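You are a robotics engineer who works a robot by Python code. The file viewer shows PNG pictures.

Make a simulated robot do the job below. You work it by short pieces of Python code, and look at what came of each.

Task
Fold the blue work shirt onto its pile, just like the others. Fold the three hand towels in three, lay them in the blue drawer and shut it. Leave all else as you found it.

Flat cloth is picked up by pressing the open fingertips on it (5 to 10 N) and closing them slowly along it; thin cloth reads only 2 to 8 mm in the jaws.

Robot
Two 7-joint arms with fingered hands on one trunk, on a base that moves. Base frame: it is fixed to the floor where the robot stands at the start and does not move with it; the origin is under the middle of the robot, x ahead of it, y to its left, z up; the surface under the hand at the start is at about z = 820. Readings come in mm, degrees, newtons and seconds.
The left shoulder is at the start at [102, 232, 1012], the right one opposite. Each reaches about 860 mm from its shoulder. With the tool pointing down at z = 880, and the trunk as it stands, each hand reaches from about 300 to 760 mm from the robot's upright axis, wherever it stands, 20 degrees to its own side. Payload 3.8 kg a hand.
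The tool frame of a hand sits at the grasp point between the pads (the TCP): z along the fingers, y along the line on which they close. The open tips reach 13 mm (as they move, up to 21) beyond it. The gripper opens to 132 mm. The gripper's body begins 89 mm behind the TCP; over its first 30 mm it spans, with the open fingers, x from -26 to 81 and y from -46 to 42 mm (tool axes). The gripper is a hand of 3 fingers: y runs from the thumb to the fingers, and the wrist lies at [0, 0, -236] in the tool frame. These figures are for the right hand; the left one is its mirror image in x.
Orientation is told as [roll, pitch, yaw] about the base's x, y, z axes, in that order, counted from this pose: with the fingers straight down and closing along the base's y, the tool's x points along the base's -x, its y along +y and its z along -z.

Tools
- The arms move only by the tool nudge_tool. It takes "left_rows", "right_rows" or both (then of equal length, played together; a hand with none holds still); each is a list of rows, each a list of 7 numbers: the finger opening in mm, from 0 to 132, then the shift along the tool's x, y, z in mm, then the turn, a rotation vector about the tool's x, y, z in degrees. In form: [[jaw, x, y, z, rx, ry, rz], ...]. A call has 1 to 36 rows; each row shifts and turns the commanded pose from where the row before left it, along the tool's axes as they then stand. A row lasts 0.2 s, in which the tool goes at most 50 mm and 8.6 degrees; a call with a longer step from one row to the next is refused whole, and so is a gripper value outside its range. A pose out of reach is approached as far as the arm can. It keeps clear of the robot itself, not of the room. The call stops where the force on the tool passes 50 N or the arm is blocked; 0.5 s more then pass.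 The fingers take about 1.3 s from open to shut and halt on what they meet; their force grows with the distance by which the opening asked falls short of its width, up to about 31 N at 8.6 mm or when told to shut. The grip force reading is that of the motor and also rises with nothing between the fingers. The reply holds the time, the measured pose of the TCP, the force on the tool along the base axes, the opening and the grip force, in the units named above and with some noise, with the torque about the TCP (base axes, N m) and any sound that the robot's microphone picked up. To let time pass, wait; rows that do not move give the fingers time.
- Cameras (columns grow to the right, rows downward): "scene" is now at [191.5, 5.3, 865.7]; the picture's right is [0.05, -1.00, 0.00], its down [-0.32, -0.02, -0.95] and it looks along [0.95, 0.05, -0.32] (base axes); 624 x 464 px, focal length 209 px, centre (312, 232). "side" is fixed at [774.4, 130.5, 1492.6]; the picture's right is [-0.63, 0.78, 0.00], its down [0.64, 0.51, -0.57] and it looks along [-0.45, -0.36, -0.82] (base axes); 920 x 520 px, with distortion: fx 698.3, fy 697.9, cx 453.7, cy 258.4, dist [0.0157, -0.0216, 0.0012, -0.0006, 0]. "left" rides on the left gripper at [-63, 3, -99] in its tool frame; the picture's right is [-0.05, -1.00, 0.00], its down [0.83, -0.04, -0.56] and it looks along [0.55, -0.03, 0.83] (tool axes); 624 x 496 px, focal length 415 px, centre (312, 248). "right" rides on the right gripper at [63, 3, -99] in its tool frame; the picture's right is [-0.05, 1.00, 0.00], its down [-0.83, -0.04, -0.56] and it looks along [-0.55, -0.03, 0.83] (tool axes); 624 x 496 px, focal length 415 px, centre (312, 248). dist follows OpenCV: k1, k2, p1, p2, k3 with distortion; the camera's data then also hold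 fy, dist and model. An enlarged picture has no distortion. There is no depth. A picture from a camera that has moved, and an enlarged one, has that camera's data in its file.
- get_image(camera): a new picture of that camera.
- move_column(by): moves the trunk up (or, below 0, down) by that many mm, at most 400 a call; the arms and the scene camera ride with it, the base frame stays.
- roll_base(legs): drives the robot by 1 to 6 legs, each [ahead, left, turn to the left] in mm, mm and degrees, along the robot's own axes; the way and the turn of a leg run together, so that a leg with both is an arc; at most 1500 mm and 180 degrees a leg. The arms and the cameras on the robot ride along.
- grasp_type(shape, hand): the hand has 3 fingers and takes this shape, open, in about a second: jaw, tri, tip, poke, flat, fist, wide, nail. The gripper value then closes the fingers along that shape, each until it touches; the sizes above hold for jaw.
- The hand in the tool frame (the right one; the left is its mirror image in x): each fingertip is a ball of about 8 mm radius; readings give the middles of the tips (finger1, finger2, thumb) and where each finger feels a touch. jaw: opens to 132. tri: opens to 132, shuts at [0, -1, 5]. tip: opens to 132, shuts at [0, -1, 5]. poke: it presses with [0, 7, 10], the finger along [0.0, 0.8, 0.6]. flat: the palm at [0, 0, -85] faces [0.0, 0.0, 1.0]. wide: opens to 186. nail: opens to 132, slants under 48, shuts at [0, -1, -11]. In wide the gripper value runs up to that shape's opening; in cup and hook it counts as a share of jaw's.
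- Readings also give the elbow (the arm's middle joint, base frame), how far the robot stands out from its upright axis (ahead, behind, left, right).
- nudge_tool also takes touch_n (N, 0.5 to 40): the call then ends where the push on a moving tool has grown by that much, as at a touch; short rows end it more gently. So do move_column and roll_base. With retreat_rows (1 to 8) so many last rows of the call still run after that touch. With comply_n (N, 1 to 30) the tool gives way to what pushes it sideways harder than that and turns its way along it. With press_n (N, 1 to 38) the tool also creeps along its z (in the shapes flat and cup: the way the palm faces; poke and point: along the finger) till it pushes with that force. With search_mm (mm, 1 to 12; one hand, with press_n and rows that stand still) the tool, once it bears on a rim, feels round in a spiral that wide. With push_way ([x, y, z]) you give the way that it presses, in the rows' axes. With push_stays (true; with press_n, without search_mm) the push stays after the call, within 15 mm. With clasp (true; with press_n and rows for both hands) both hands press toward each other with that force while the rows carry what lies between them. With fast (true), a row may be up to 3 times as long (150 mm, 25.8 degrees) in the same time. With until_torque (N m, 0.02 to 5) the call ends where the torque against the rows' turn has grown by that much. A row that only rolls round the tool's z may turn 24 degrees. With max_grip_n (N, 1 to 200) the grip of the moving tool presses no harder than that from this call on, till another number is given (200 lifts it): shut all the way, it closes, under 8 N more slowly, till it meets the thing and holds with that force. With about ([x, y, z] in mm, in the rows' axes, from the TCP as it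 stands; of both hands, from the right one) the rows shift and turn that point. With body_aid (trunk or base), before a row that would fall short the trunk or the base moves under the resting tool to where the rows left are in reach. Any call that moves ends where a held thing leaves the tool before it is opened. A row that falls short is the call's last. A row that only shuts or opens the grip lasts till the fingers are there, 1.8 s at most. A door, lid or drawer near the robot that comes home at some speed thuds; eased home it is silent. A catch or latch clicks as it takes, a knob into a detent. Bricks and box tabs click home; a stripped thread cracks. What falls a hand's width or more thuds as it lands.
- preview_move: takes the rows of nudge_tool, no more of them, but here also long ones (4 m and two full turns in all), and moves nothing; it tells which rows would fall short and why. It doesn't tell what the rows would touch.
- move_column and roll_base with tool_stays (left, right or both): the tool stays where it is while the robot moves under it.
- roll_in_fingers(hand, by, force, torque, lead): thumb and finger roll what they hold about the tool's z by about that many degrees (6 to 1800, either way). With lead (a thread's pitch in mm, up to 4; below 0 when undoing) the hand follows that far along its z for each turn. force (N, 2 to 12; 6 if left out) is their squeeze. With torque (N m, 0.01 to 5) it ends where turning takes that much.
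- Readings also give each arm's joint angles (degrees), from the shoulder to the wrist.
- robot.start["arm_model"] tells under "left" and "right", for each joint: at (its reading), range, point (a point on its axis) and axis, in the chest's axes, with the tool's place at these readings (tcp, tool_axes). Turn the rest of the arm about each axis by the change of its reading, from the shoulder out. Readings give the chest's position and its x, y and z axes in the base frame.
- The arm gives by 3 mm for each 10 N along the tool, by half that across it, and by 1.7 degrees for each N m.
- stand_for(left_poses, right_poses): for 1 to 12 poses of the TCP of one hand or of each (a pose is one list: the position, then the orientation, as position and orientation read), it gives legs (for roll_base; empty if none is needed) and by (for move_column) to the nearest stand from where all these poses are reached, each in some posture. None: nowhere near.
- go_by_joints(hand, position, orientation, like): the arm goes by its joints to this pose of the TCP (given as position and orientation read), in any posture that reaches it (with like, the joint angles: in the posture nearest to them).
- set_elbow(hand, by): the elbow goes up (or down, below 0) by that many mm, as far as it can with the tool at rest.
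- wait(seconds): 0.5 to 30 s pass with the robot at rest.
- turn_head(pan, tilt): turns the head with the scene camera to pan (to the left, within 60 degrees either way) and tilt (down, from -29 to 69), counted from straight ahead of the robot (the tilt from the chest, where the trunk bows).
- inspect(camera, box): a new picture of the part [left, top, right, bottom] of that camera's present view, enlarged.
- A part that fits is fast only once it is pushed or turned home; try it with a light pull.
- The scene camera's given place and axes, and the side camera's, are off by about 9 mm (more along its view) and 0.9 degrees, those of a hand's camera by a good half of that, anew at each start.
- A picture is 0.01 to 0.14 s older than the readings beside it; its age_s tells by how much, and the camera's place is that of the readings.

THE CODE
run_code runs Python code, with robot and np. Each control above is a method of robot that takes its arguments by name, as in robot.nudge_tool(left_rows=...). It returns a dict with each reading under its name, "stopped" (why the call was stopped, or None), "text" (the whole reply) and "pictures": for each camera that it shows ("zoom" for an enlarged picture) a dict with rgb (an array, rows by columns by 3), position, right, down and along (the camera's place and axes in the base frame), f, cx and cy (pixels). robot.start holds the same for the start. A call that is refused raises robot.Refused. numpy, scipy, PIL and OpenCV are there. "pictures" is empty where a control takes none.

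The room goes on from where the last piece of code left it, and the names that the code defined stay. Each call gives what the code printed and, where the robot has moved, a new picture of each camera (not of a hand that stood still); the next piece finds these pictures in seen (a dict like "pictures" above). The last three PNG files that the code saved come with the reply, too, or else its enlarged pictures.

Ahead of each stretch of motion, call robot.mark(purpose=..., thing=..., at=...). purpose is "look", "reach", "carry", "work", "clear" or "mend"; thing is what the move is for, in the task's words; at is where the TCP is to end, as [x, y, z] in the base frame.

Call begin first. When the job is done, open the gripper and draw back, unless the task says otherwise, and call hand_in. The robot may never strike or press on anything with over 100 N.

Request:
begin()

```text
The code runs in /workdir/runs/start0.
t: 0.0
left_position: [545.4, 122.5, 1032.2]
left_orientation: [0.0, 0.0, 0.1]
left_wrist_force: [0.0, -0.6, 0.4]
left_ft_torque: [0.0, 0.02, 0.03]
left_opening: 131.9
left_gripper_force: 0.0
left_shape: jaw
left_fingertips: [[-12.0, 74.5, 4.8], [11.7, 73.8, 4.8], [0.4, -74.8, 3.6]]
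left_joint angles: [138.3, 54.3, -64.7, 76.3, -73.9, 115.2, -31.3]
left_elbow: [384.2, 337.8, 1134.9]
right_position: [369.5, -293.9, 918.6]
right_orientation: [-0.1, -0.1, -0.1]
right_wrist_force: [-0.6, -0.7, -0.6]
right_ft_torque: [0.01, -0.03, 0.0]
right_opening: 131.8
right_gripper_force: 0.1
right_shape: jaw
right_fingertips: [[11.8, 72.9, 5.0], [-12.6, 74.4, 4.8], [-0.5, -74.8, 4.0]]
right_joint angles: [79.5, 90.8, -10.4, 129.0, 114.8, -113.5, -23.9]
right_elbow: [239.1, -529.4, 1025.4]
trunk travel left (down, up): [-300.0, 182.0]
robot x, y, heading: [1.3, -1.0, -0.0]
stands out: [633.0, 289.0, 409.0, 600.0]
chest position: [55.0, 0.9, 1002.3]
chest axes: [[0.8433, 0.0, -0.5375], [0.0, 1.0, 0.0], [0.5375, 0.0, 0.8433]]
head pan, tilt: [2.9, 18.4]
at 0 s; pictures: scene, right, left, side
```

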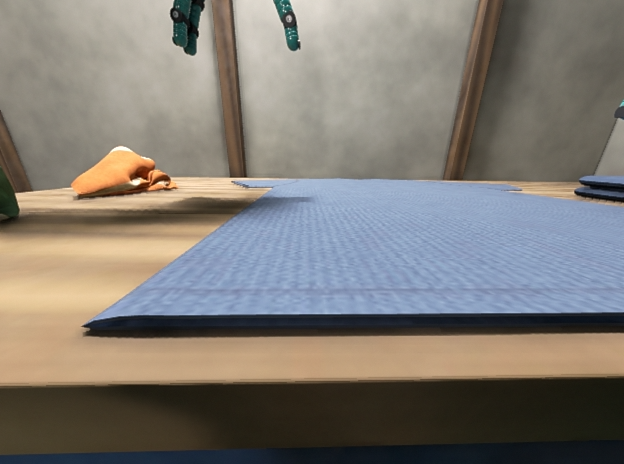

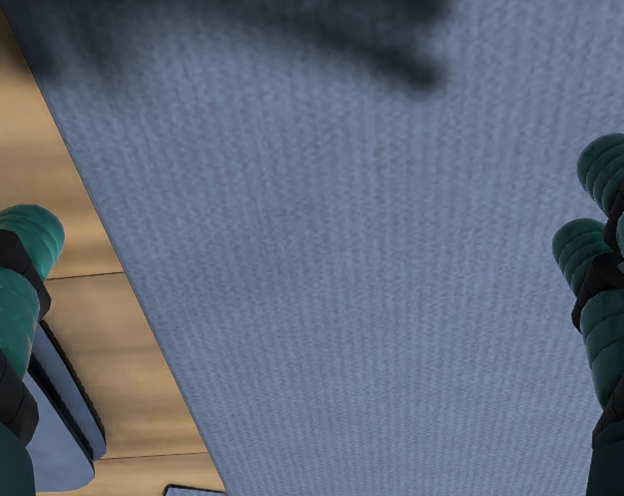

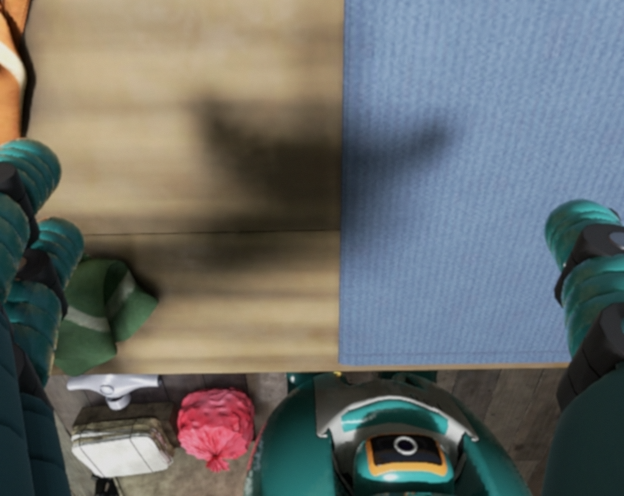

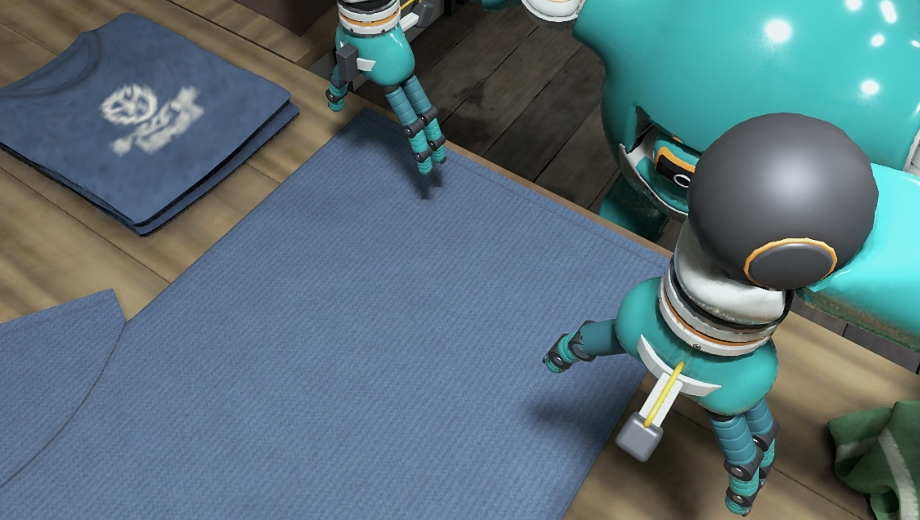

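```python
import json
s=robot.start
for k,v in s.items():
    if k not in('pictures',): print(k,':',v)
for k,p in s['pictures'].items():
    print(k,{a:b for a,b in p.items() if a!='rgb'})
print([m for m in dir(robot) if not m.startswith('_')])
import os; print(os.getcwd(), os.listdir('.'))
```

```text
stopped : None
text : t: 0.0
left_position: [545.4, 122.5, 1032.2]
left_orientation: [0.0, 0.0, 0.1]
left_wrist_force: [0.0, -0.6, 0.4]
left_ft_torque: [0.0, 0.02, 0.03]
left_opening: 131.9
left_gripper_force: 0.0
left_shape: jaw
left_fingertips: [[-12.0, 74.5, 4.8], [11.7, 73.8, 4.8], [0.4, -74.8, 3.6]]
left_joint angles: [138.3, 54.3, -64.7, 76.3, -73.9, 115.2, -31.3]
left_elbow: [384.2, 337.8, 1134.9]
right_position: [369.5, -293.9, 918.6]
right_orientation: [-0.1, -0.1, -0.1]
right_wrist_force: [-0.6, -0.7, -0.6]
right_ft_torque: [0.01, -0.03, 0.0]
right_opening: 131.8
right_gripper_force: 0.1
right_shape: jaw
right_fingertips: [[11.8, 72.9, 5.0], [-12.6, 74.4, 4.8], [-0.5, -74.8, 4.0]]
right_joint angles: [79.5, 90.8, -10.4, 129.0, 114.8, -113.5, -23.9]
right_elbow: [239.1, -529.4, 1025.4]
trunk travel left (down, up): [-300.0, 182.0]
robot x, y, heading: [1.3, -1.0, -0.0]
stands out: [633.0, 289.0, 409.0, 600.0]
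chest position: [55.0, 0.9, 1002.3]
chest axes: [[0.8433, 0.0, -0.5375], [0.0, 1.0, 0.0], [0.5375, 0.0, 0.8433]]
head pan, tilt: [2.9, 18.4]
t : 0.0
left_position : [545.4, 122.5, 1032.2]
left_orientation : [0.0, 0.0, 0.1]
left_wrist_force : [0.0, -0.6, 0.4]
left_ft_torque : [0.0, 0.02, 0.03]
left_opening : 131.9
left_gripper_force : 0.0
left_shape : jaw
left_fingertips : [[-12.0, 74.5, 4.8], [11.7, 73.8, 4.8], [0.4, -74.8, 3.6]]
left_joint angles : [138.3, 54.3, -64.7, 76.3, -73.9, 115.2, -31.3]
left_elbow : [384.2, 337.8, 1134.9]
right_position : [369.5, -293.9, 918.6]
right_orientation : [-0.1, -0.1, -0.1]
right_wrist_force : [-0.6, -0.7, -0.6]
right_ft_torque : [0.01, -0.03, 0.0]
right_opening : 131.8
right_gripper_force : 0.1
right_shape : jaw
right_fingertips : [[11.8, 72.9, 5.0], [-12.6, 74.4, 4.8], [-0.5, -74.8, 4.0]]
right_joint angles : [79.5, 90.8, -10.4, 129.0, 114.8, -113.5, -23.9]
right_elbow : [239.1, -529.4, 1025.4]
trunk travel left (down, up) : [-300.0, 182.0]
robot x, y, heading : [1.3, -1.0, -0.0]
stands out : [633.0, 289.0, 409.0, 600.0]
chest position : [55.0, 0.9, 1002.3]
chest axes : [[0.8433, 0.0, -0.5375], [0.0, 1.0, 0.0], [0.5375, 0.0, 0.8433]]
head pan, tilt : [2.9, 18.4]
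arm_model : {'left': {'at': [138.31, 54.28, -64.72, 76.29, -73.87, 115.16, -31.32], 'range': [[-66.0, 170.0], [-23.0, 147.0], [-147.0, 147.0], [2.0, 144.0], [-164.0, 164.0], [-115.0, 115.0], [-172.0, 172.0]], 'point': [[20.0, 173.9, 0.0], [33.6, 232.4, 34.0], [84.9, 271.1, 106.3], [205.9, 335.0, 288.2], [236.9, 279.1, 364.8], [270.9, 122.7, 488.6], [300.5, 122.7, 442.2]], 'axis': [[0.0, -0.9553, -0.2955], [-0.7468, -0.1965, 0.6353], [-0.5305, -0.4001, -0.7473], [0.8466, -0.2045, -0.4914], [-0.1683, 0.7731, -0.6116], [0.7203, 0.52, 0.4591], [-0.5375, 0.0002, 0.8432]], 'slides': [False, False, False, False, False, False, False], 'tcp': [398.0, 122.6, 289.3], 'tool_axes': [[-0.8432, -0.0002, -0.5375], [-0.0001, 1.0, -0.0002], [0.5375, -0.0002, -0.8432]]}, 'right': {'at': [79.53, 90.84, -10.43, 129.0, 114.78, -113.51, -23.88], 'range': [[-66.0, 170.0], [-23.0, 147.0], [-147.0, 147.0], [2.0, 144.0], [-164.0, 164.0], [-115.0, 115.0], [-172.0, 172.0]], 'point': [[20.0, -173.9, 0.0], [40.1, -238.0, 15.9], [66.8, -328.1, 38.6], [139.6, -528.8, 117.6], [161.8, -464.3, 190.3], [181.5, -294.4, 298.6], [211.2, -294.5, 252.3]], 'axis': [[0.0, -0.9553, 0.2955], [-0.1818, -0.2906, -0.9394], [0.2767, -0.9318, 0.2347], [-0.8951, -0.1611, 0.4157], [0.0975, 0.8391, 0.5352], [0.7702, -0.4042, 0.4935], [0.5391, -0.0009, -0.8422]], 'slides': [False, False, False, False, False, False, False], 'tcp': [308.9, -294.7, 99.6], 'tool_axes': [[-0.8422, -0.0007, -0.5391], [-0.0001, 1.0, -0.0012], [0.5391, -0.0009, -0.8422]]}}
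scene {'position': array([191.5,   5.3, 865.7]), 'right': array([ 0.0499, -0.9988,  0.    ]), 'down': array([-0.3151, -0.0157, -0.9489]), 'along': array([ 0.9477,  0.0473, -0.3155]), 'f': 209.1, 'cx': 312.0, 'cy': 232.0, 'age_s': 0.024}
right {'position': array([ 306.9, -291.6, 1018.7]), 'right': array([ 0.0508,  0.9987, -0.001 ]), 'down': array([ 0.8292, -0.0416,  0.5575]), 'along': array([ 0.5567, -0.0291, -0.8302]), 'f': 415.1, 'cx': 312.0, 'cy': 248.0, 'age_s': 0.052}
left {'position': array([ 607.7,  126.6, 1130.5]), 'right': array([ 0.052 , -0.9986, -0.001 ]), 'down': array([-0.8307, -0.0439,  0.555 ]), 'along': array([-0.5543, -0.028 , -0.8318]), 'f': 415.1, 'cx': 312.0, 'cy': 248.0, 'age_s': 0.043}
side {'position': array([ 774.4,  130.5, 1492.6]), 'right': array([-0.6272,  0.7788,  0.    ]), 'down': array([ 0.6385,  0.5142, -0.5726]), 'along': array([-0.446 , -0.3591, -0.8198]), 'f': 698.3, 'cx': 453.7, 'cy': 258.4, 'fy': 697.9, 'dist': array([ 0.0157, -0.0216,  0.0012, -0.0006,  0.    ]), 'model': 'radial', 'age_s': 0.068}
['Refused', 'start']
/workdir/runs/start0 ['now.json', '.link', '.new', '.mark', '.shown', 'printed.txt', 'pics']
at 0 s; pictures: none, as the robot has not moved
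```

```python
import cv2, numpy as np
from PIL import Image, ImageDraw
from scipy.spatial.transform import Rotation as Rot
def ray(p,u,v):
    fx=p['f']; fy=p.get('fy',fx)
    if 'dist' in p and p['dist'] is not None:
        K=np.array([[fx,0,p['cx']],[0,fy,p['cy']],[0,0,1.]])
        x,y=cv2.undistortPoints(np.array([[[u,v]]],float),K,np.array(p['dist'],float))[0,0]
    else: x=(u-p['cx'])/fx; y=(v-p['cy'])/fy
    return np.array(p['along'])+x*np.array(p['right'])+y*np.array(p['down'])
def hit(p,u,v,z=820):
    d=ray(p,u,v); o=np.array(p['position']); return o+d*(z-o[2])/d[2]
def proj(p,P):
    P=np.asarray(P,float); d=P-np.array(p['position'])
    zc=d@np.array(p['along']); x=d@np.array(p['right'])/zc; y=d@np.array(p['down'])/zc
    if 'dist' in p and p['dist'] is not None:
        k1,k2,p1,p2,k3=p['dist']; r2=x*x+y*y; f=1+k1*r2+k2*r2*r2+k3*r2**3
        x,y=x*f+2*p1*x*y+p2*(r2+2*x*x), y*f+p1*(r2+2*y*y)+2*p2*x*y
        zc=np.where(r2>2,-1,zc)
    return np.stack([p['cx']+p['f']*x,p['cy']+p.get('fy',p['f'])*y,zc],-1)
def top(p,xr=(150,1100),yr=(-1000,800),z=820,s=0.7,grid=100):
    # picture: up = +x, left = +y
    W=int((yr[1]-yr[0])*s);H=int((xr[1]-xr[0])*s)
    Y=yr[1]-np.arange(W)/s; X=xr[1]-np.arange(H)/s
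    XX,YY=np.meshgrid(X,Y,indexing='ij')
    uv=proj(p,np.stack([XX,YY,np.full_like(XX,z)],-1))
    u=np.where(uv[...,2]>0,uv[...,0],-10).astype(np.float32); v=uv[...,1].astype(np.float32)
    im=cv2.remap(np.ascontiguousarray(p['rgb']),u,v,cv2.INTER_CUBIC)
    im=Image.fromarray(im); d=ImageDraw.Draw(im,'RGBA')
    if grid:
        for x in range(int(np.ceil(xr[0]/grid))*grid,int(xr[1])+1,grid):
            r=(xr[1]-x)*s; d.line([(0,r),(W,r)],fill=(255,255,0,70)); d.text((2,r-10),str(x),fill=(255,255,0,255))
        for y in range(int(np.ceil(yr[0]/grid))*grid,int(yr[1])+1,grid):
            c=(yr[1]-y)*s; d.line([(c,0),(c,H)],fill=(255,255,0,70)); d.text((c+2,2),str(y),fill=(255,255,0,255))
    return im
S0=robot.start['pictures']
top(S0['side'],xr=(150,1000),yr=(-950,500),s=0.9).save('a.png')
top(S0['left'],xr=(150,800),yr=(-300,600),s=1).save('b.png')
top(S0['right'],xr=(250,1000),yr=(-700,200),s=1).save('c.png')
```

```text
at 0 s; pictures: a.png, b.png, c.png
```

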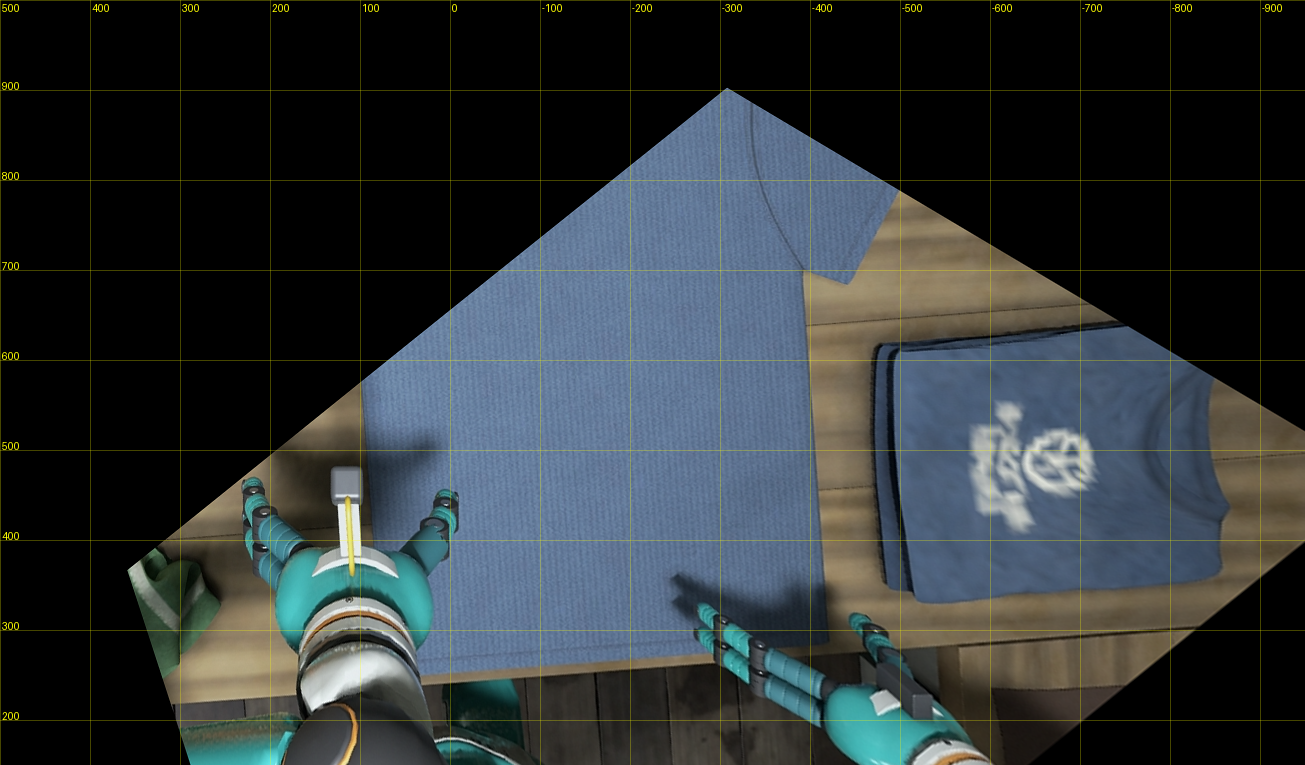

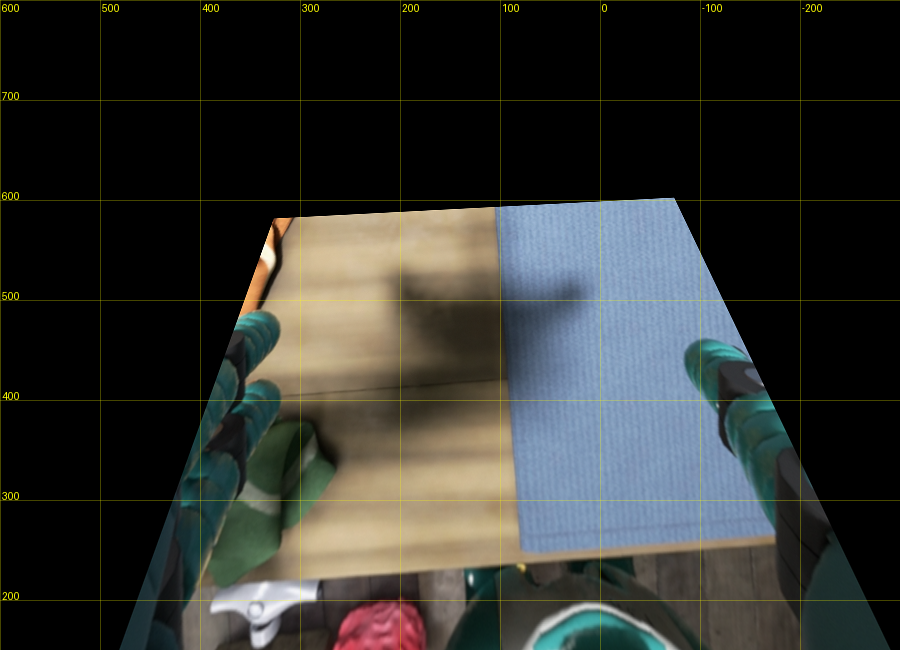

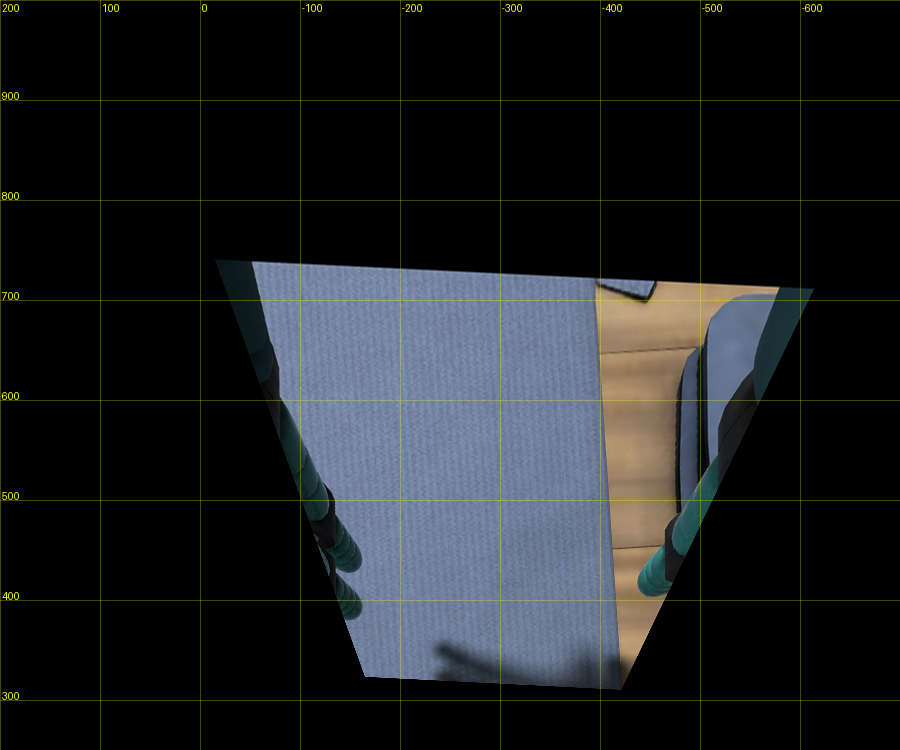

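```python
robot.mark(purpose="look",thing="shirt, pile and towels",at=[545,122,1212])
r=robot.move_column(by=180)
print(r['text'])
r=robot.get_image(camera='scene'); P1=r['pictures']['scene']; print({a:b for a,b in P1.items() if a!='rgb'})
```

```text
t: 2.8
left_position: [548.2, 123.5, 1209.4]
left_orientation: [-0.1, 0.3, 0.0]
left_wrist_force: [0.3, -0.2, 0.7]
left_ft_torque: [-0.02, 0.01, 0.04]
left_opening: 131.9
left_gripper_force: 0.0
left_shape: jaw
left_fingertips: [[-12.0, 74.5, 4.8], [11.7, 73.8, 4.8], [0.4, -74.8, 3.6]]
left_joint angles: [114.4, 37.9, -67.3, 50.1, -79.9, 112.5, -49.6]
left_elbow: [322.7, 278.5, 1327.9]
right_position: [369.2, -294.3, 1098.6]
right_orientation: [-0.1, 0.1, 0.1]
right_wrist_force: [0.3, -0.7, -0.6]
right_ft_torque: [-0.02, 0.03, -0.02]
right_opening: 131.8
right_gripper_force: 0.0
right_shape: jaw
right_fingertips: [[11.8, 72.9, 5.0], [-12.6, 74.4, 4.8], [-0.5, -74.8, 4.0]]
right_joint angles: [67.7, 75.1, -28.1, 116.0, 102.9, -115.1, -31.5]
right_elbow: [206.3, -504.1, 1201.1]
trunk travel left (down, up): [-480.0, 2.0]
robot x, y, heading: [1.5, -1.0, -0.0]
stands out: [636.0, 280.0, 349.0, 581.0]
chest position: [-15.9, -1.2, 1182.8]
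chest axes: [[0.9921, 0.0, -0.1256], [0.0, 1.0, -0.0001], [0.1256, 0.0001, 0.9921]]
head pan, tilt: [2.9, 18.4]
{'position': array([ 214.6,    5.3, 1081.9]), 'right': array([ 0.0499, -0.9988,  0.    ]), 'down': array([-0.316 , -0.0158, -0.9486]), 'along': array([ 0.9474,  0.0474, -0.3164]), 'f': 209.1, 'cx': 312.0, 'cy': 232.0, 'age_s': 0.039}
at 3 s; pictures: scene, right, left, side
```

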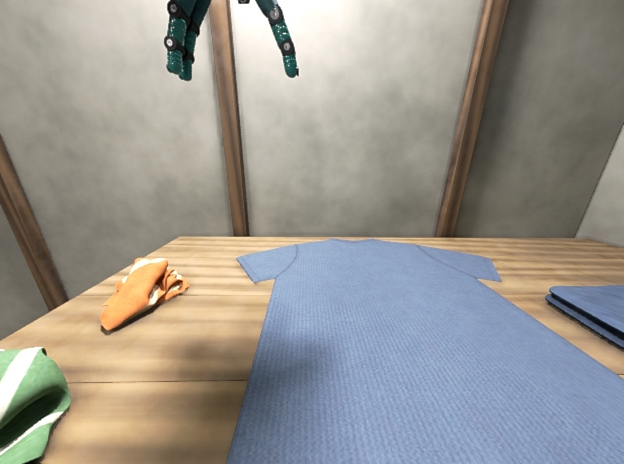

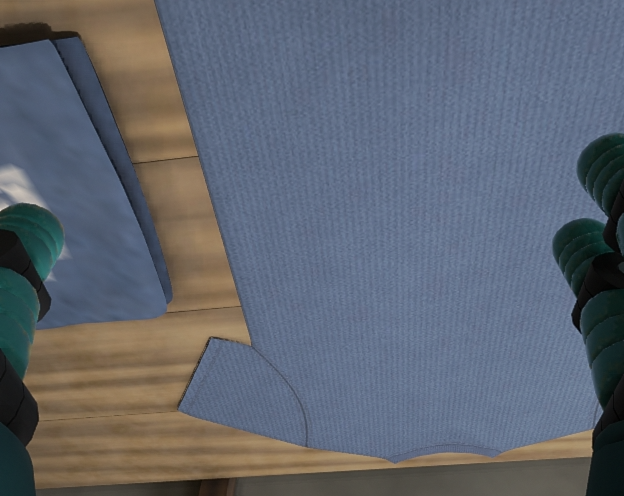

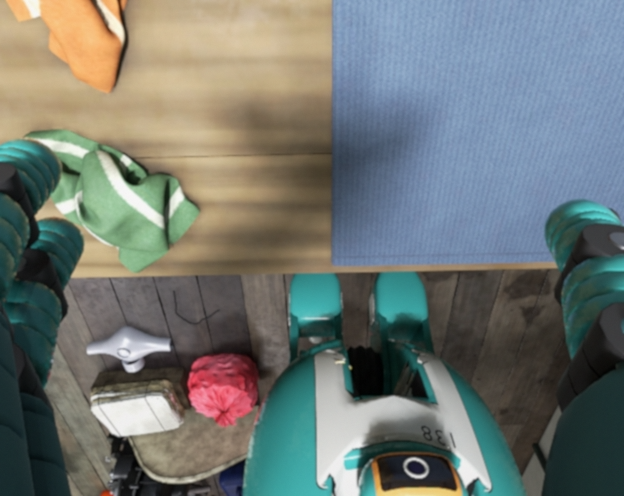

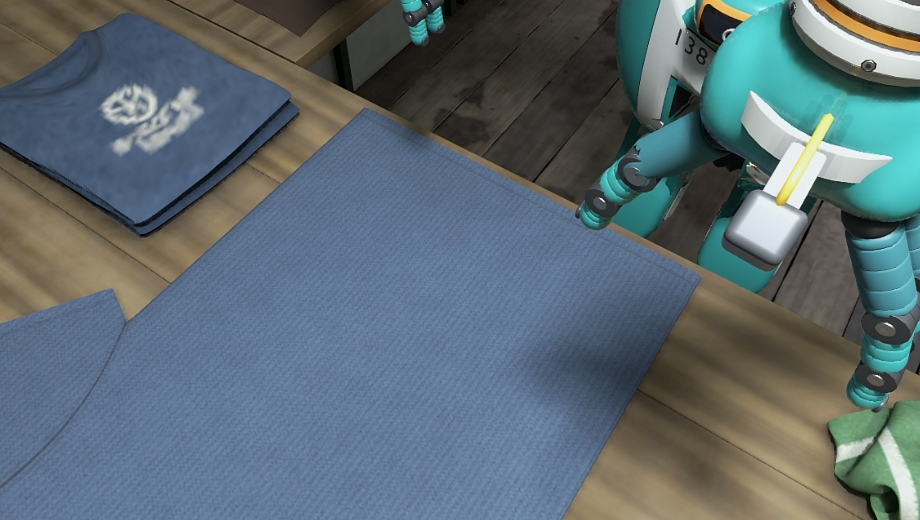

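```python
V={}
V['up']=dict(seen)
robot.mark(purpose="look",thing="hand towels and blue drawer",at=[548,123,1209])
robot.turn_head(pan=58,tilt=35)
p=robot.get_image(camera='scene')['pictures']['scene']; V['L']=p; Image.fromarray(p['rgb']).resize((1248,928),Image.LANCZOS).save('a.png')
robot.turn_head(pan=-58,tilt=35)
p=robot.get_image(camera='scene')['pictures']['scene']; V['R']=p; Image.fromarray(p['rgb']).resize((1248,928),Image.LANCZOS).save('b.png')
```

```text
at 6 s; pictures: scene, side, a.png, b.png
```

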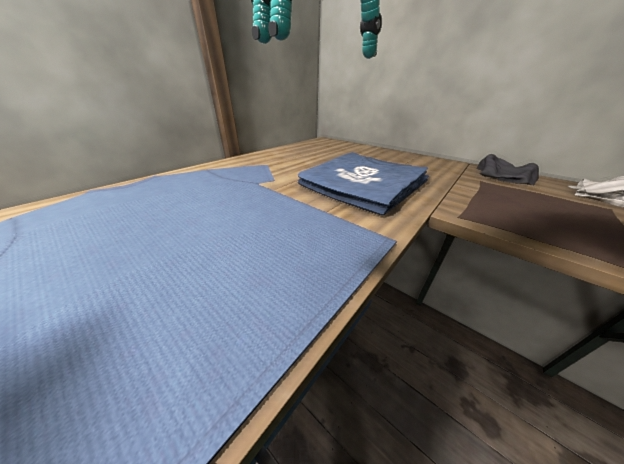

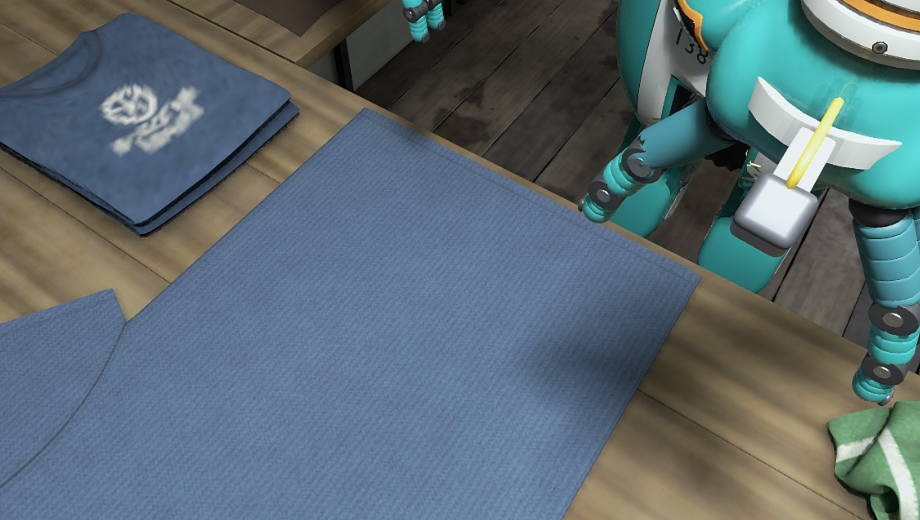

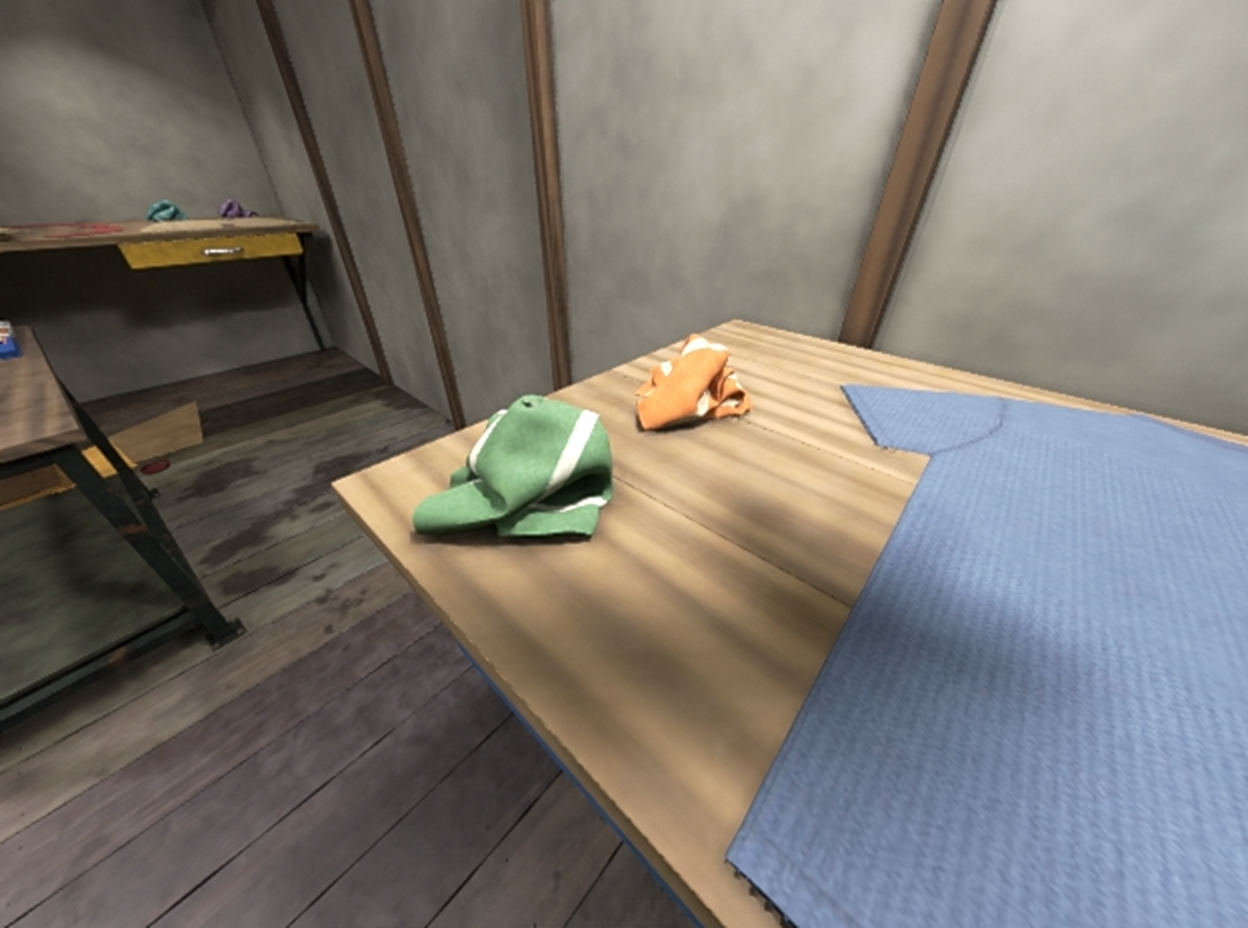

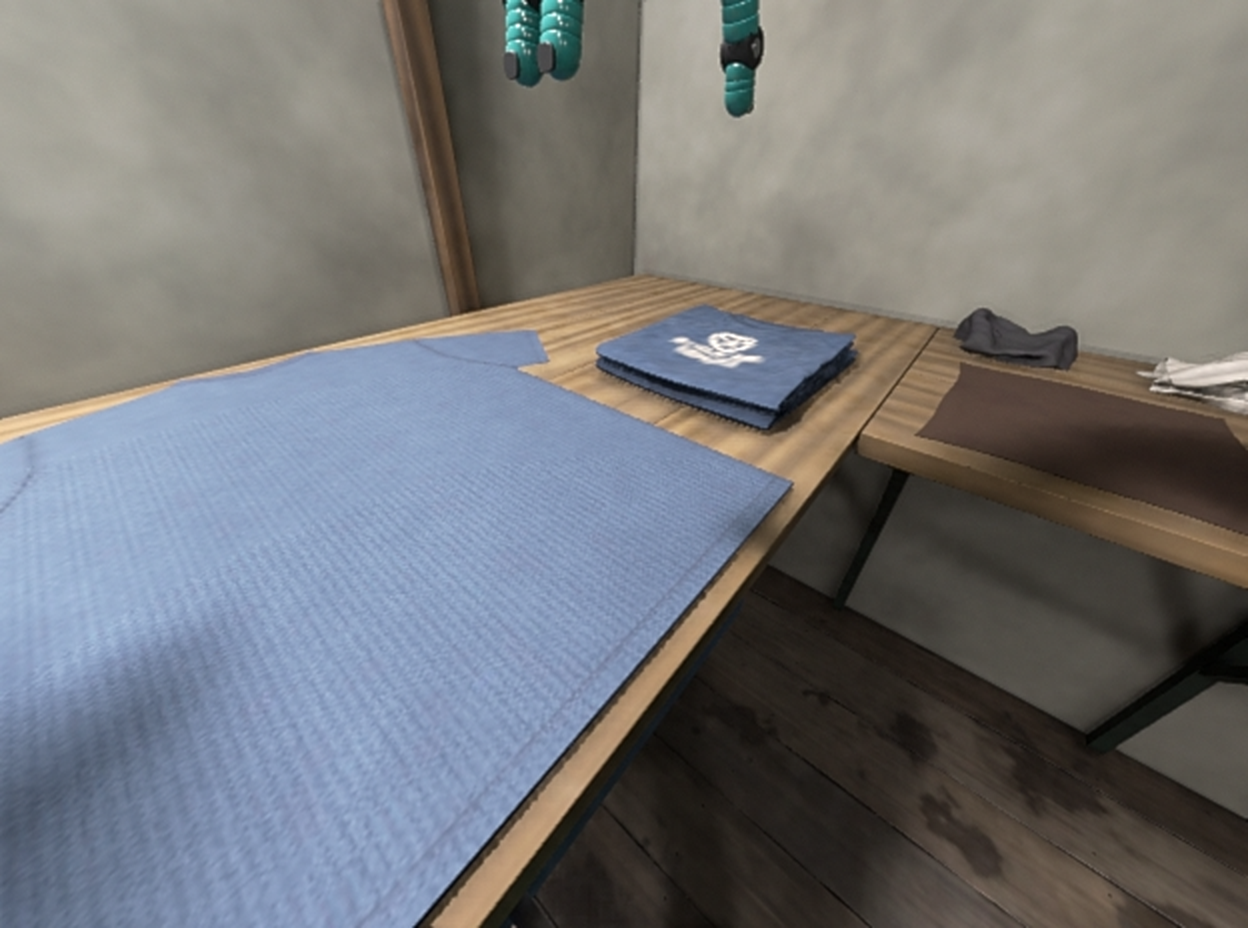

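```python
z=robot.inspect(camera='scene',box=[285,135,445,225])['pictures']['zoom']; V['pileZ']=z; Image.fromarray(z['rgb']).save('a.png'); print(z['rgb'].shape)
z=robot.inspect(camera='scene',box=[420,130,624,300])['pictures']['zoom']; Image.fromarray(z['rgb']).save('b.png')
z=robot.inspect(camera='side',box=[0,0,320,250])['pictures']['zoom']; V['pileS']=z; Image.fromarray(z['rgb']).save('c.png')
```

```text
(464, 624, 3)
at 6 s; pictures: a.png, b.png, c.png
```

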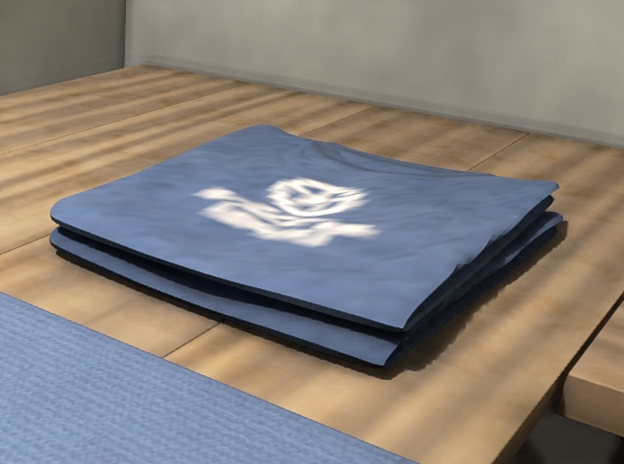

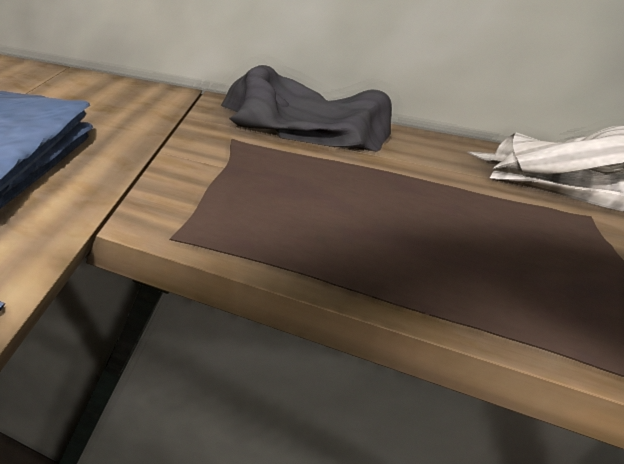

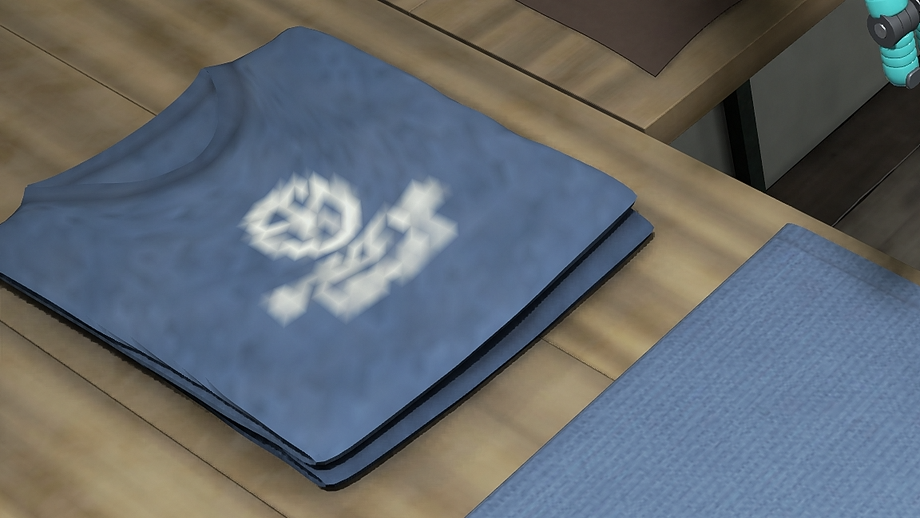

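```python
top(V['up']['right'],xr=(250,1150),yr=(-850,300),z=822,s=1).save('a.png')
top(V['up']['scene'],xr=(250,1150),yr=(-800,600),z=822,s=0.9).save('b.png')
top(V['R'],xr=(-200,1150),yr=(-1200,200),z=822,s=0.8).save('c.png')
```

```text
at 6 s; pictures: a.png, b.png, c.png
```

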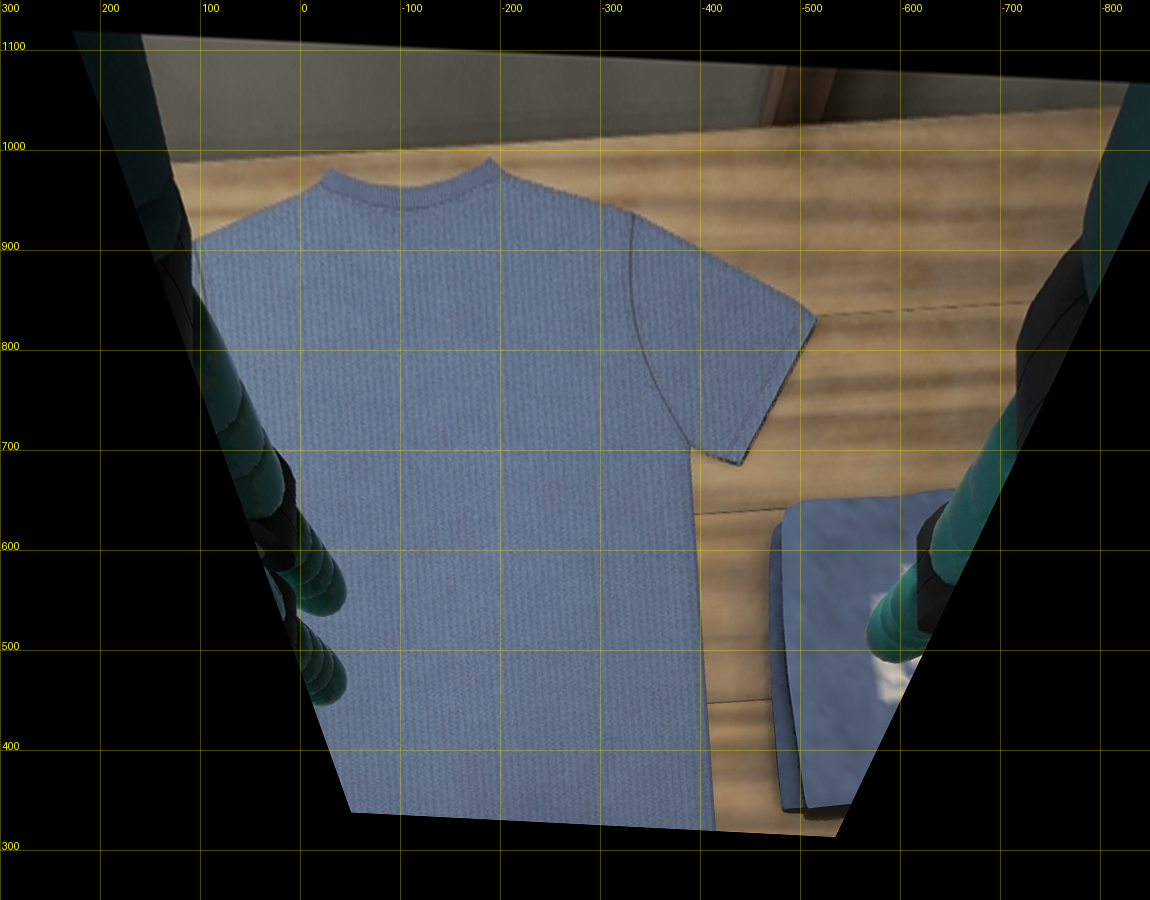

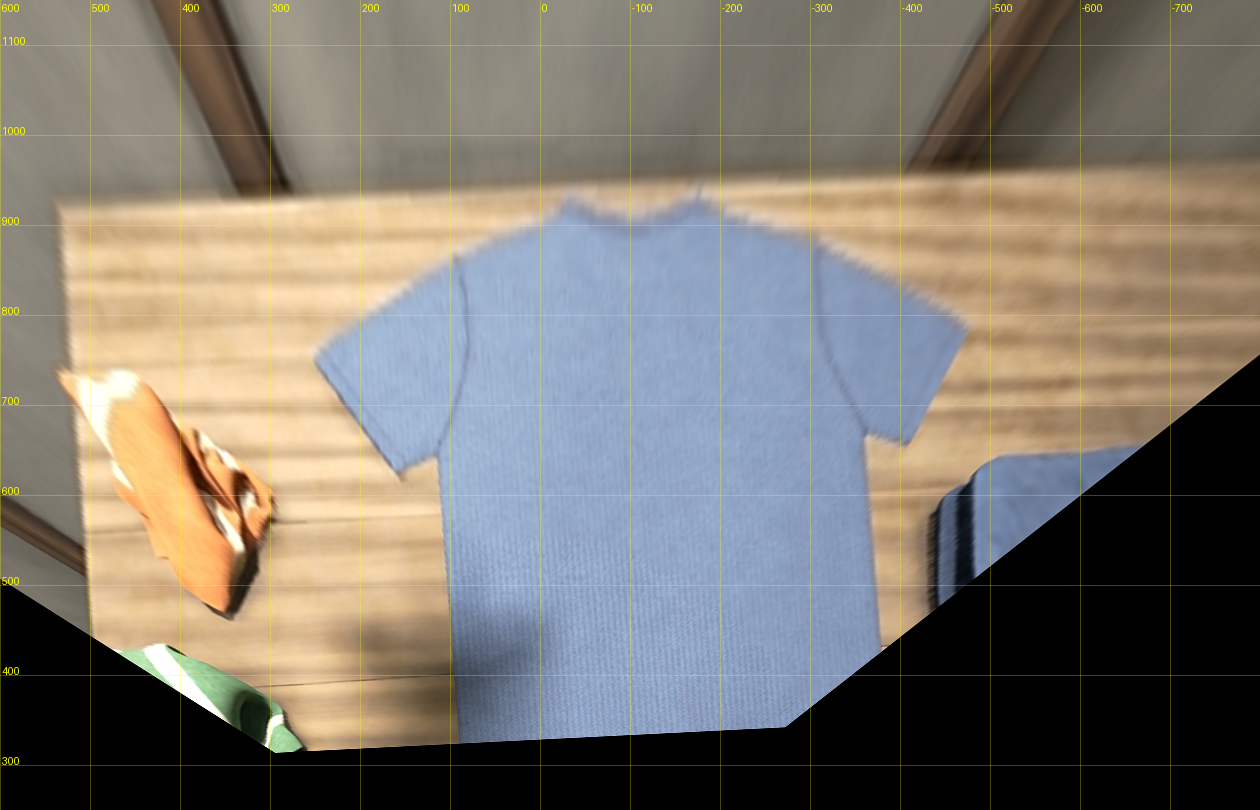

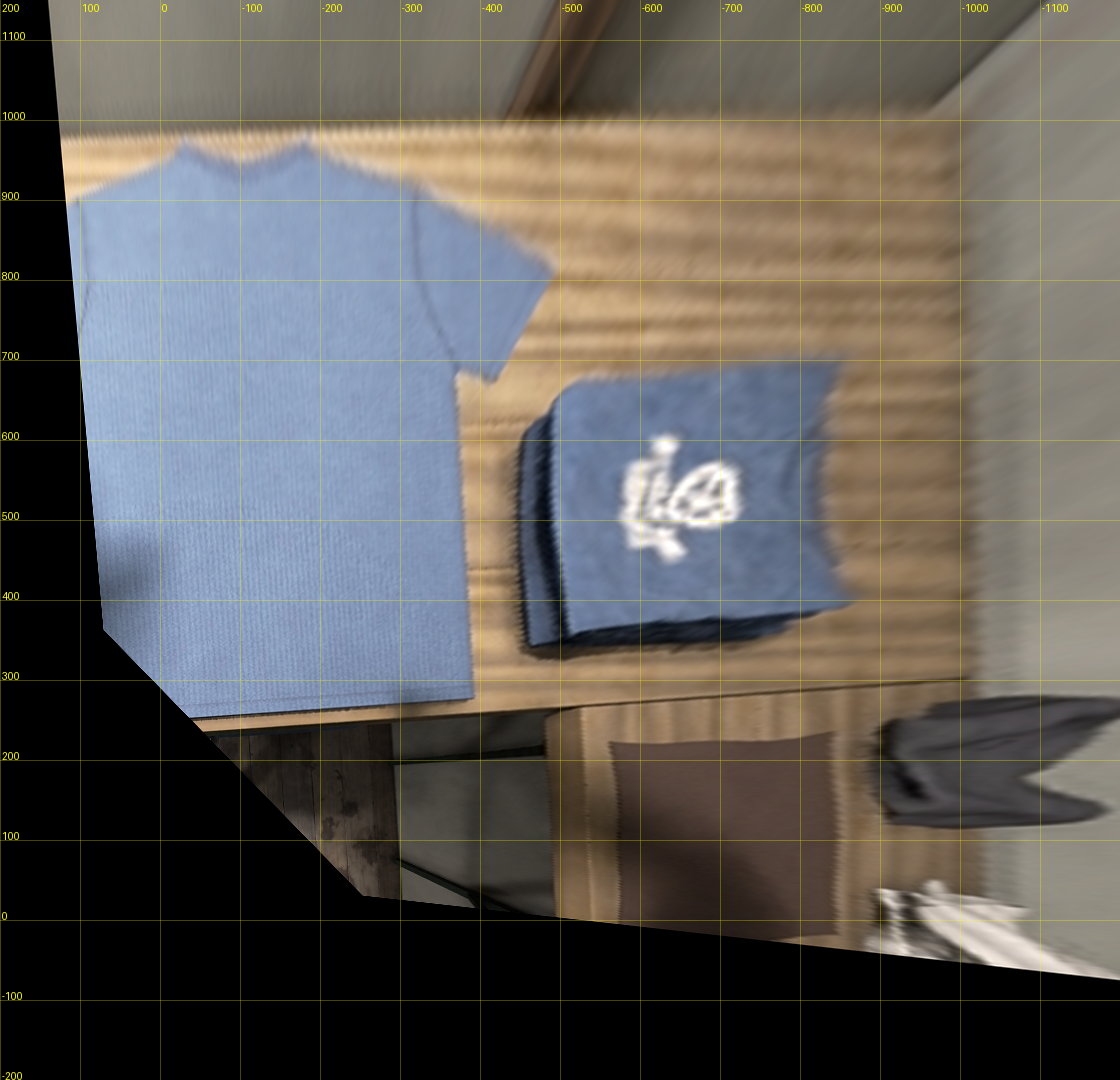

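```python
z=robot.inspect(camera='left',box=[200,250,560,496])['pictures']['zoom']; V['bodyL']=z; Image.fromarray(z['rgb']).save('a.png')
z=robot.inspect(camera='side',box=[560,0,920,320])['pictures']['zoom']; V['bodyS']=z; Image.fromarray(z['rgb']).save('b.png')
for x,t in [(760,0),(850,30),(900,45),(940,45),(940,60)]:
    try:
        r=robot.stand_for(left_poses=[[x,20,825,0,-t,0]],right_poses=[[x,-250,825,0,-t,0]])
        print(x,t,r['text'])
    except Exception as e: print(x,t,e)
```

```text
760 0 legs: [[150.0, -225.0, 0.0]]
by: -100.0
850 30 legs: [[150.0, -225.0, 0.0]]
by: -100.0
900 45 legs: [[150.0, -225.0, 0.0]]
by: -100.0
940 45 legs: [[150.0, -225.0, 0.0]]
by: -100.0
940 60 legs: [[150.0, -225.0, 0.0]]
by: -100.0
at 6 s; pictures: scene, side, a.png, b.png
```

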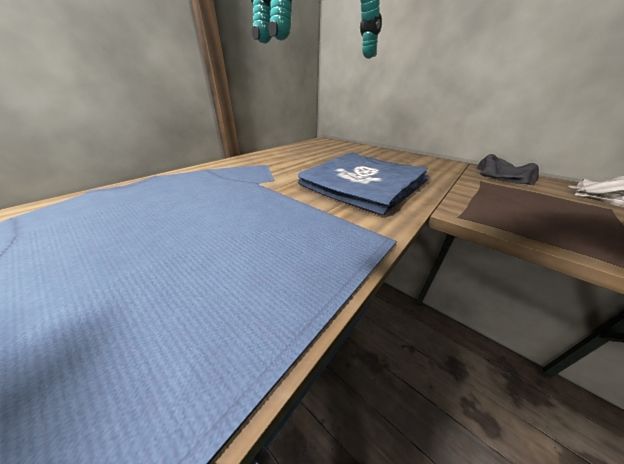

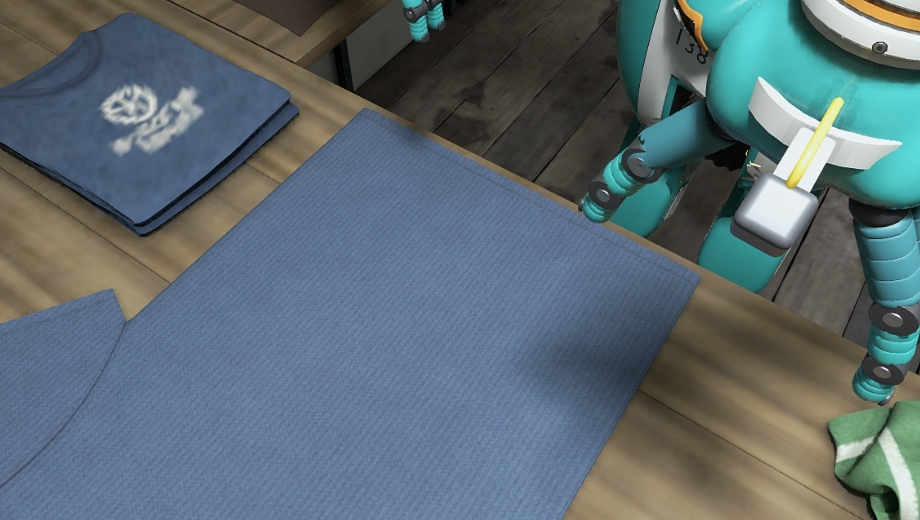

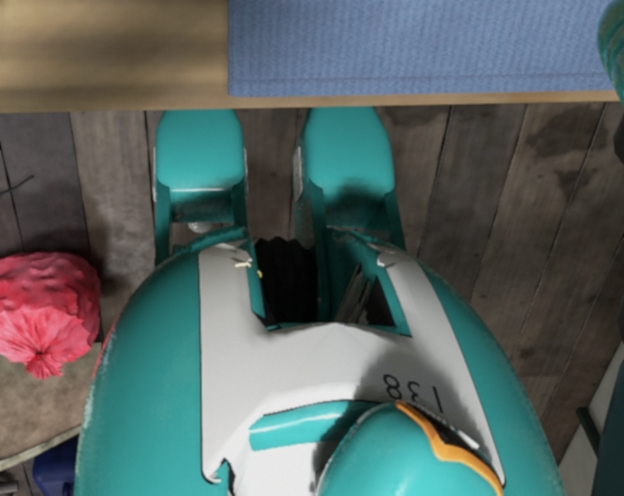

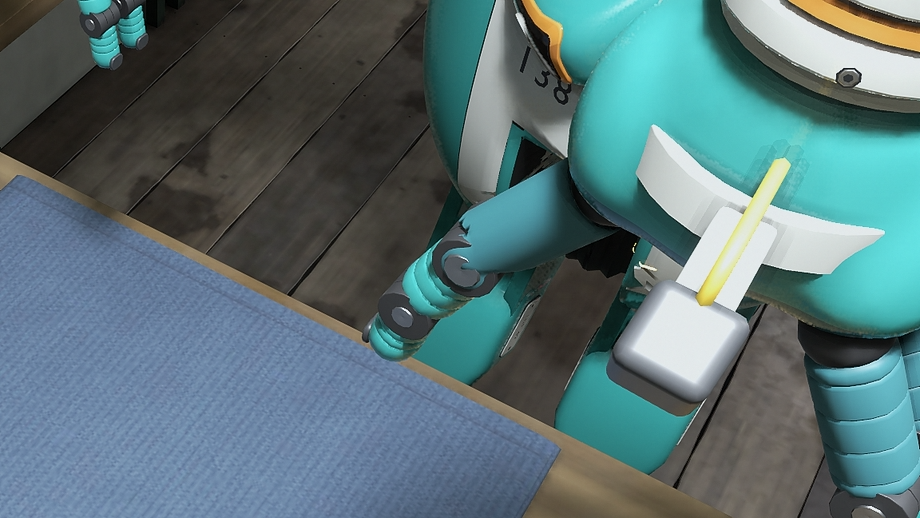

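```python
def tri(obs):
    A=np.zeros((3,3));b=np.zeros(3)
    for p,u,v in obs:
        d=ray(p,u,v);d/=np.linalg.norm(d);M=np.eye(3)-np.outer(d,d);A+=M;b+=M@np.array(p['position'])
    X=np.linalg.solve(A,b)
    e=[np.linalg.norm(np.cross(X-p['position'],ray(p,u,v)/np.linalg.norm(ray(p,u,v)))) for p,u,v in obs]
    return X.round(1),np.round(e,1)
L,S=V['bodyL'],V['bodyS']
print('3 of 138',tri([(L,418,390),(S,543,77)]))
print('notch top right',tri([(L,411,337),(S,514,122)]))
print('white bottom right',tri([(L,400,256),(S,478,198)]))
print('knot',tri([(L,243,262),(S,645,272)]))
print('knee R',tri([(L,348,190),(S,462,300)]))
print('knee L top',tri([(L,200,188),(S,615,362)]))
Z,PS=V['pileZ'],V['pileS']
print('pile top near-left',tri([(Z,404,329),(PS,635,196)]))
print('pile bottom near-left',tri([(Z,387,365),(PS,654,230)]))
print('pile top far-left',tri([(Z,51,210),(PS,320,463)]))
print('pile top near-right',tri([(Z,557,185),(PS,298,28)]))
print('hem R',tri([(V['R'],397,242),(S0['side'],366,108)]))
print('sleeve low',tri([(V['R'],274.5,181),(S0['side'],112,289),(V['up']['right'],211,337)]))
print('sleeve low',tri([(S0['side'],112,289),(V['up']['right'],211,337)]))
print('armpit',tri([(S0['side'],126,322),(V['up']['right'],252,345)]))
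print('hem L',tri([(S0['side'],700,279),(V['up']['left'],332,266),(S0['left'],338,364)]))
print('pile top near-left',tri([(V['up']['right'],51,40),(PS,635,196)]))
print('pile top far-left',tri([(V['up']['right'],166,314),(PS,320,463)]))
print('pile bot near-left',tri([(V['up']['right'],79,37),(PS,654,230)]))
```

```text
3 of 138 (array([ 167.4,  -48.8, 1031.3]), array([0.3, 0.3]))
notch top right (array([149. , -62.7, 976.1]), array([0.4, 0.4]))
white bottom right (array([158.8, -68.4, 907.8]), array([0.8, 0.8]))
knot (array([160.4,  60.7, 919.5]), array([0.9, 0.9]))
knee R (array([119.2, -61. , 774.6]), array([10.2, 10.2]))
knee L top (array([ 899.3,  144. , 1624.2]), array([3., 3.]))
pile top near-left (array([ 346.9, -498.6,  833.8]), array([5.1, 5.1]))
pile bottom near-left (array([ 347.5, -485.6,  813.7]), array([3.7, 3.7]))
pile top far-left (array([ 616.7, -467.4,  844.5]), array([3.8, 3.8]))
pile top near-right (array([ 378.1, -821.1,  835.5]), array([4.5, 4.5]))
hem R (array([ 281.9, -421.5,  806.2]), array([6.1, 6.1]))
sleeve low (array([ 687.8, -437. ,  817.1]), array([8.2, 5.2, 3.9]))
sleeve low (array([ 685.3, -438.2,  822.7]), array([0.3, 0.3]))
armpit (array([ 701.6, -388.5,  823.8]), array([0.2, 0.2]))
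hem L (array([254.3,  77.9, 824.4]), array([3.5, 1.4, 2.4]))
pile top near-left (array([ 343. , -501.2,  834.9]), array([2.3, 2.3]))
pile top far-left (array([ 616.9, -468.9,  851.1]), array([2., 2.]))
pile bot near-left (array([ 343.8, -488.8,  813. ]), array([1.7, 1.7]))
at 6 s; pictures: none, as the robot has not moved
```

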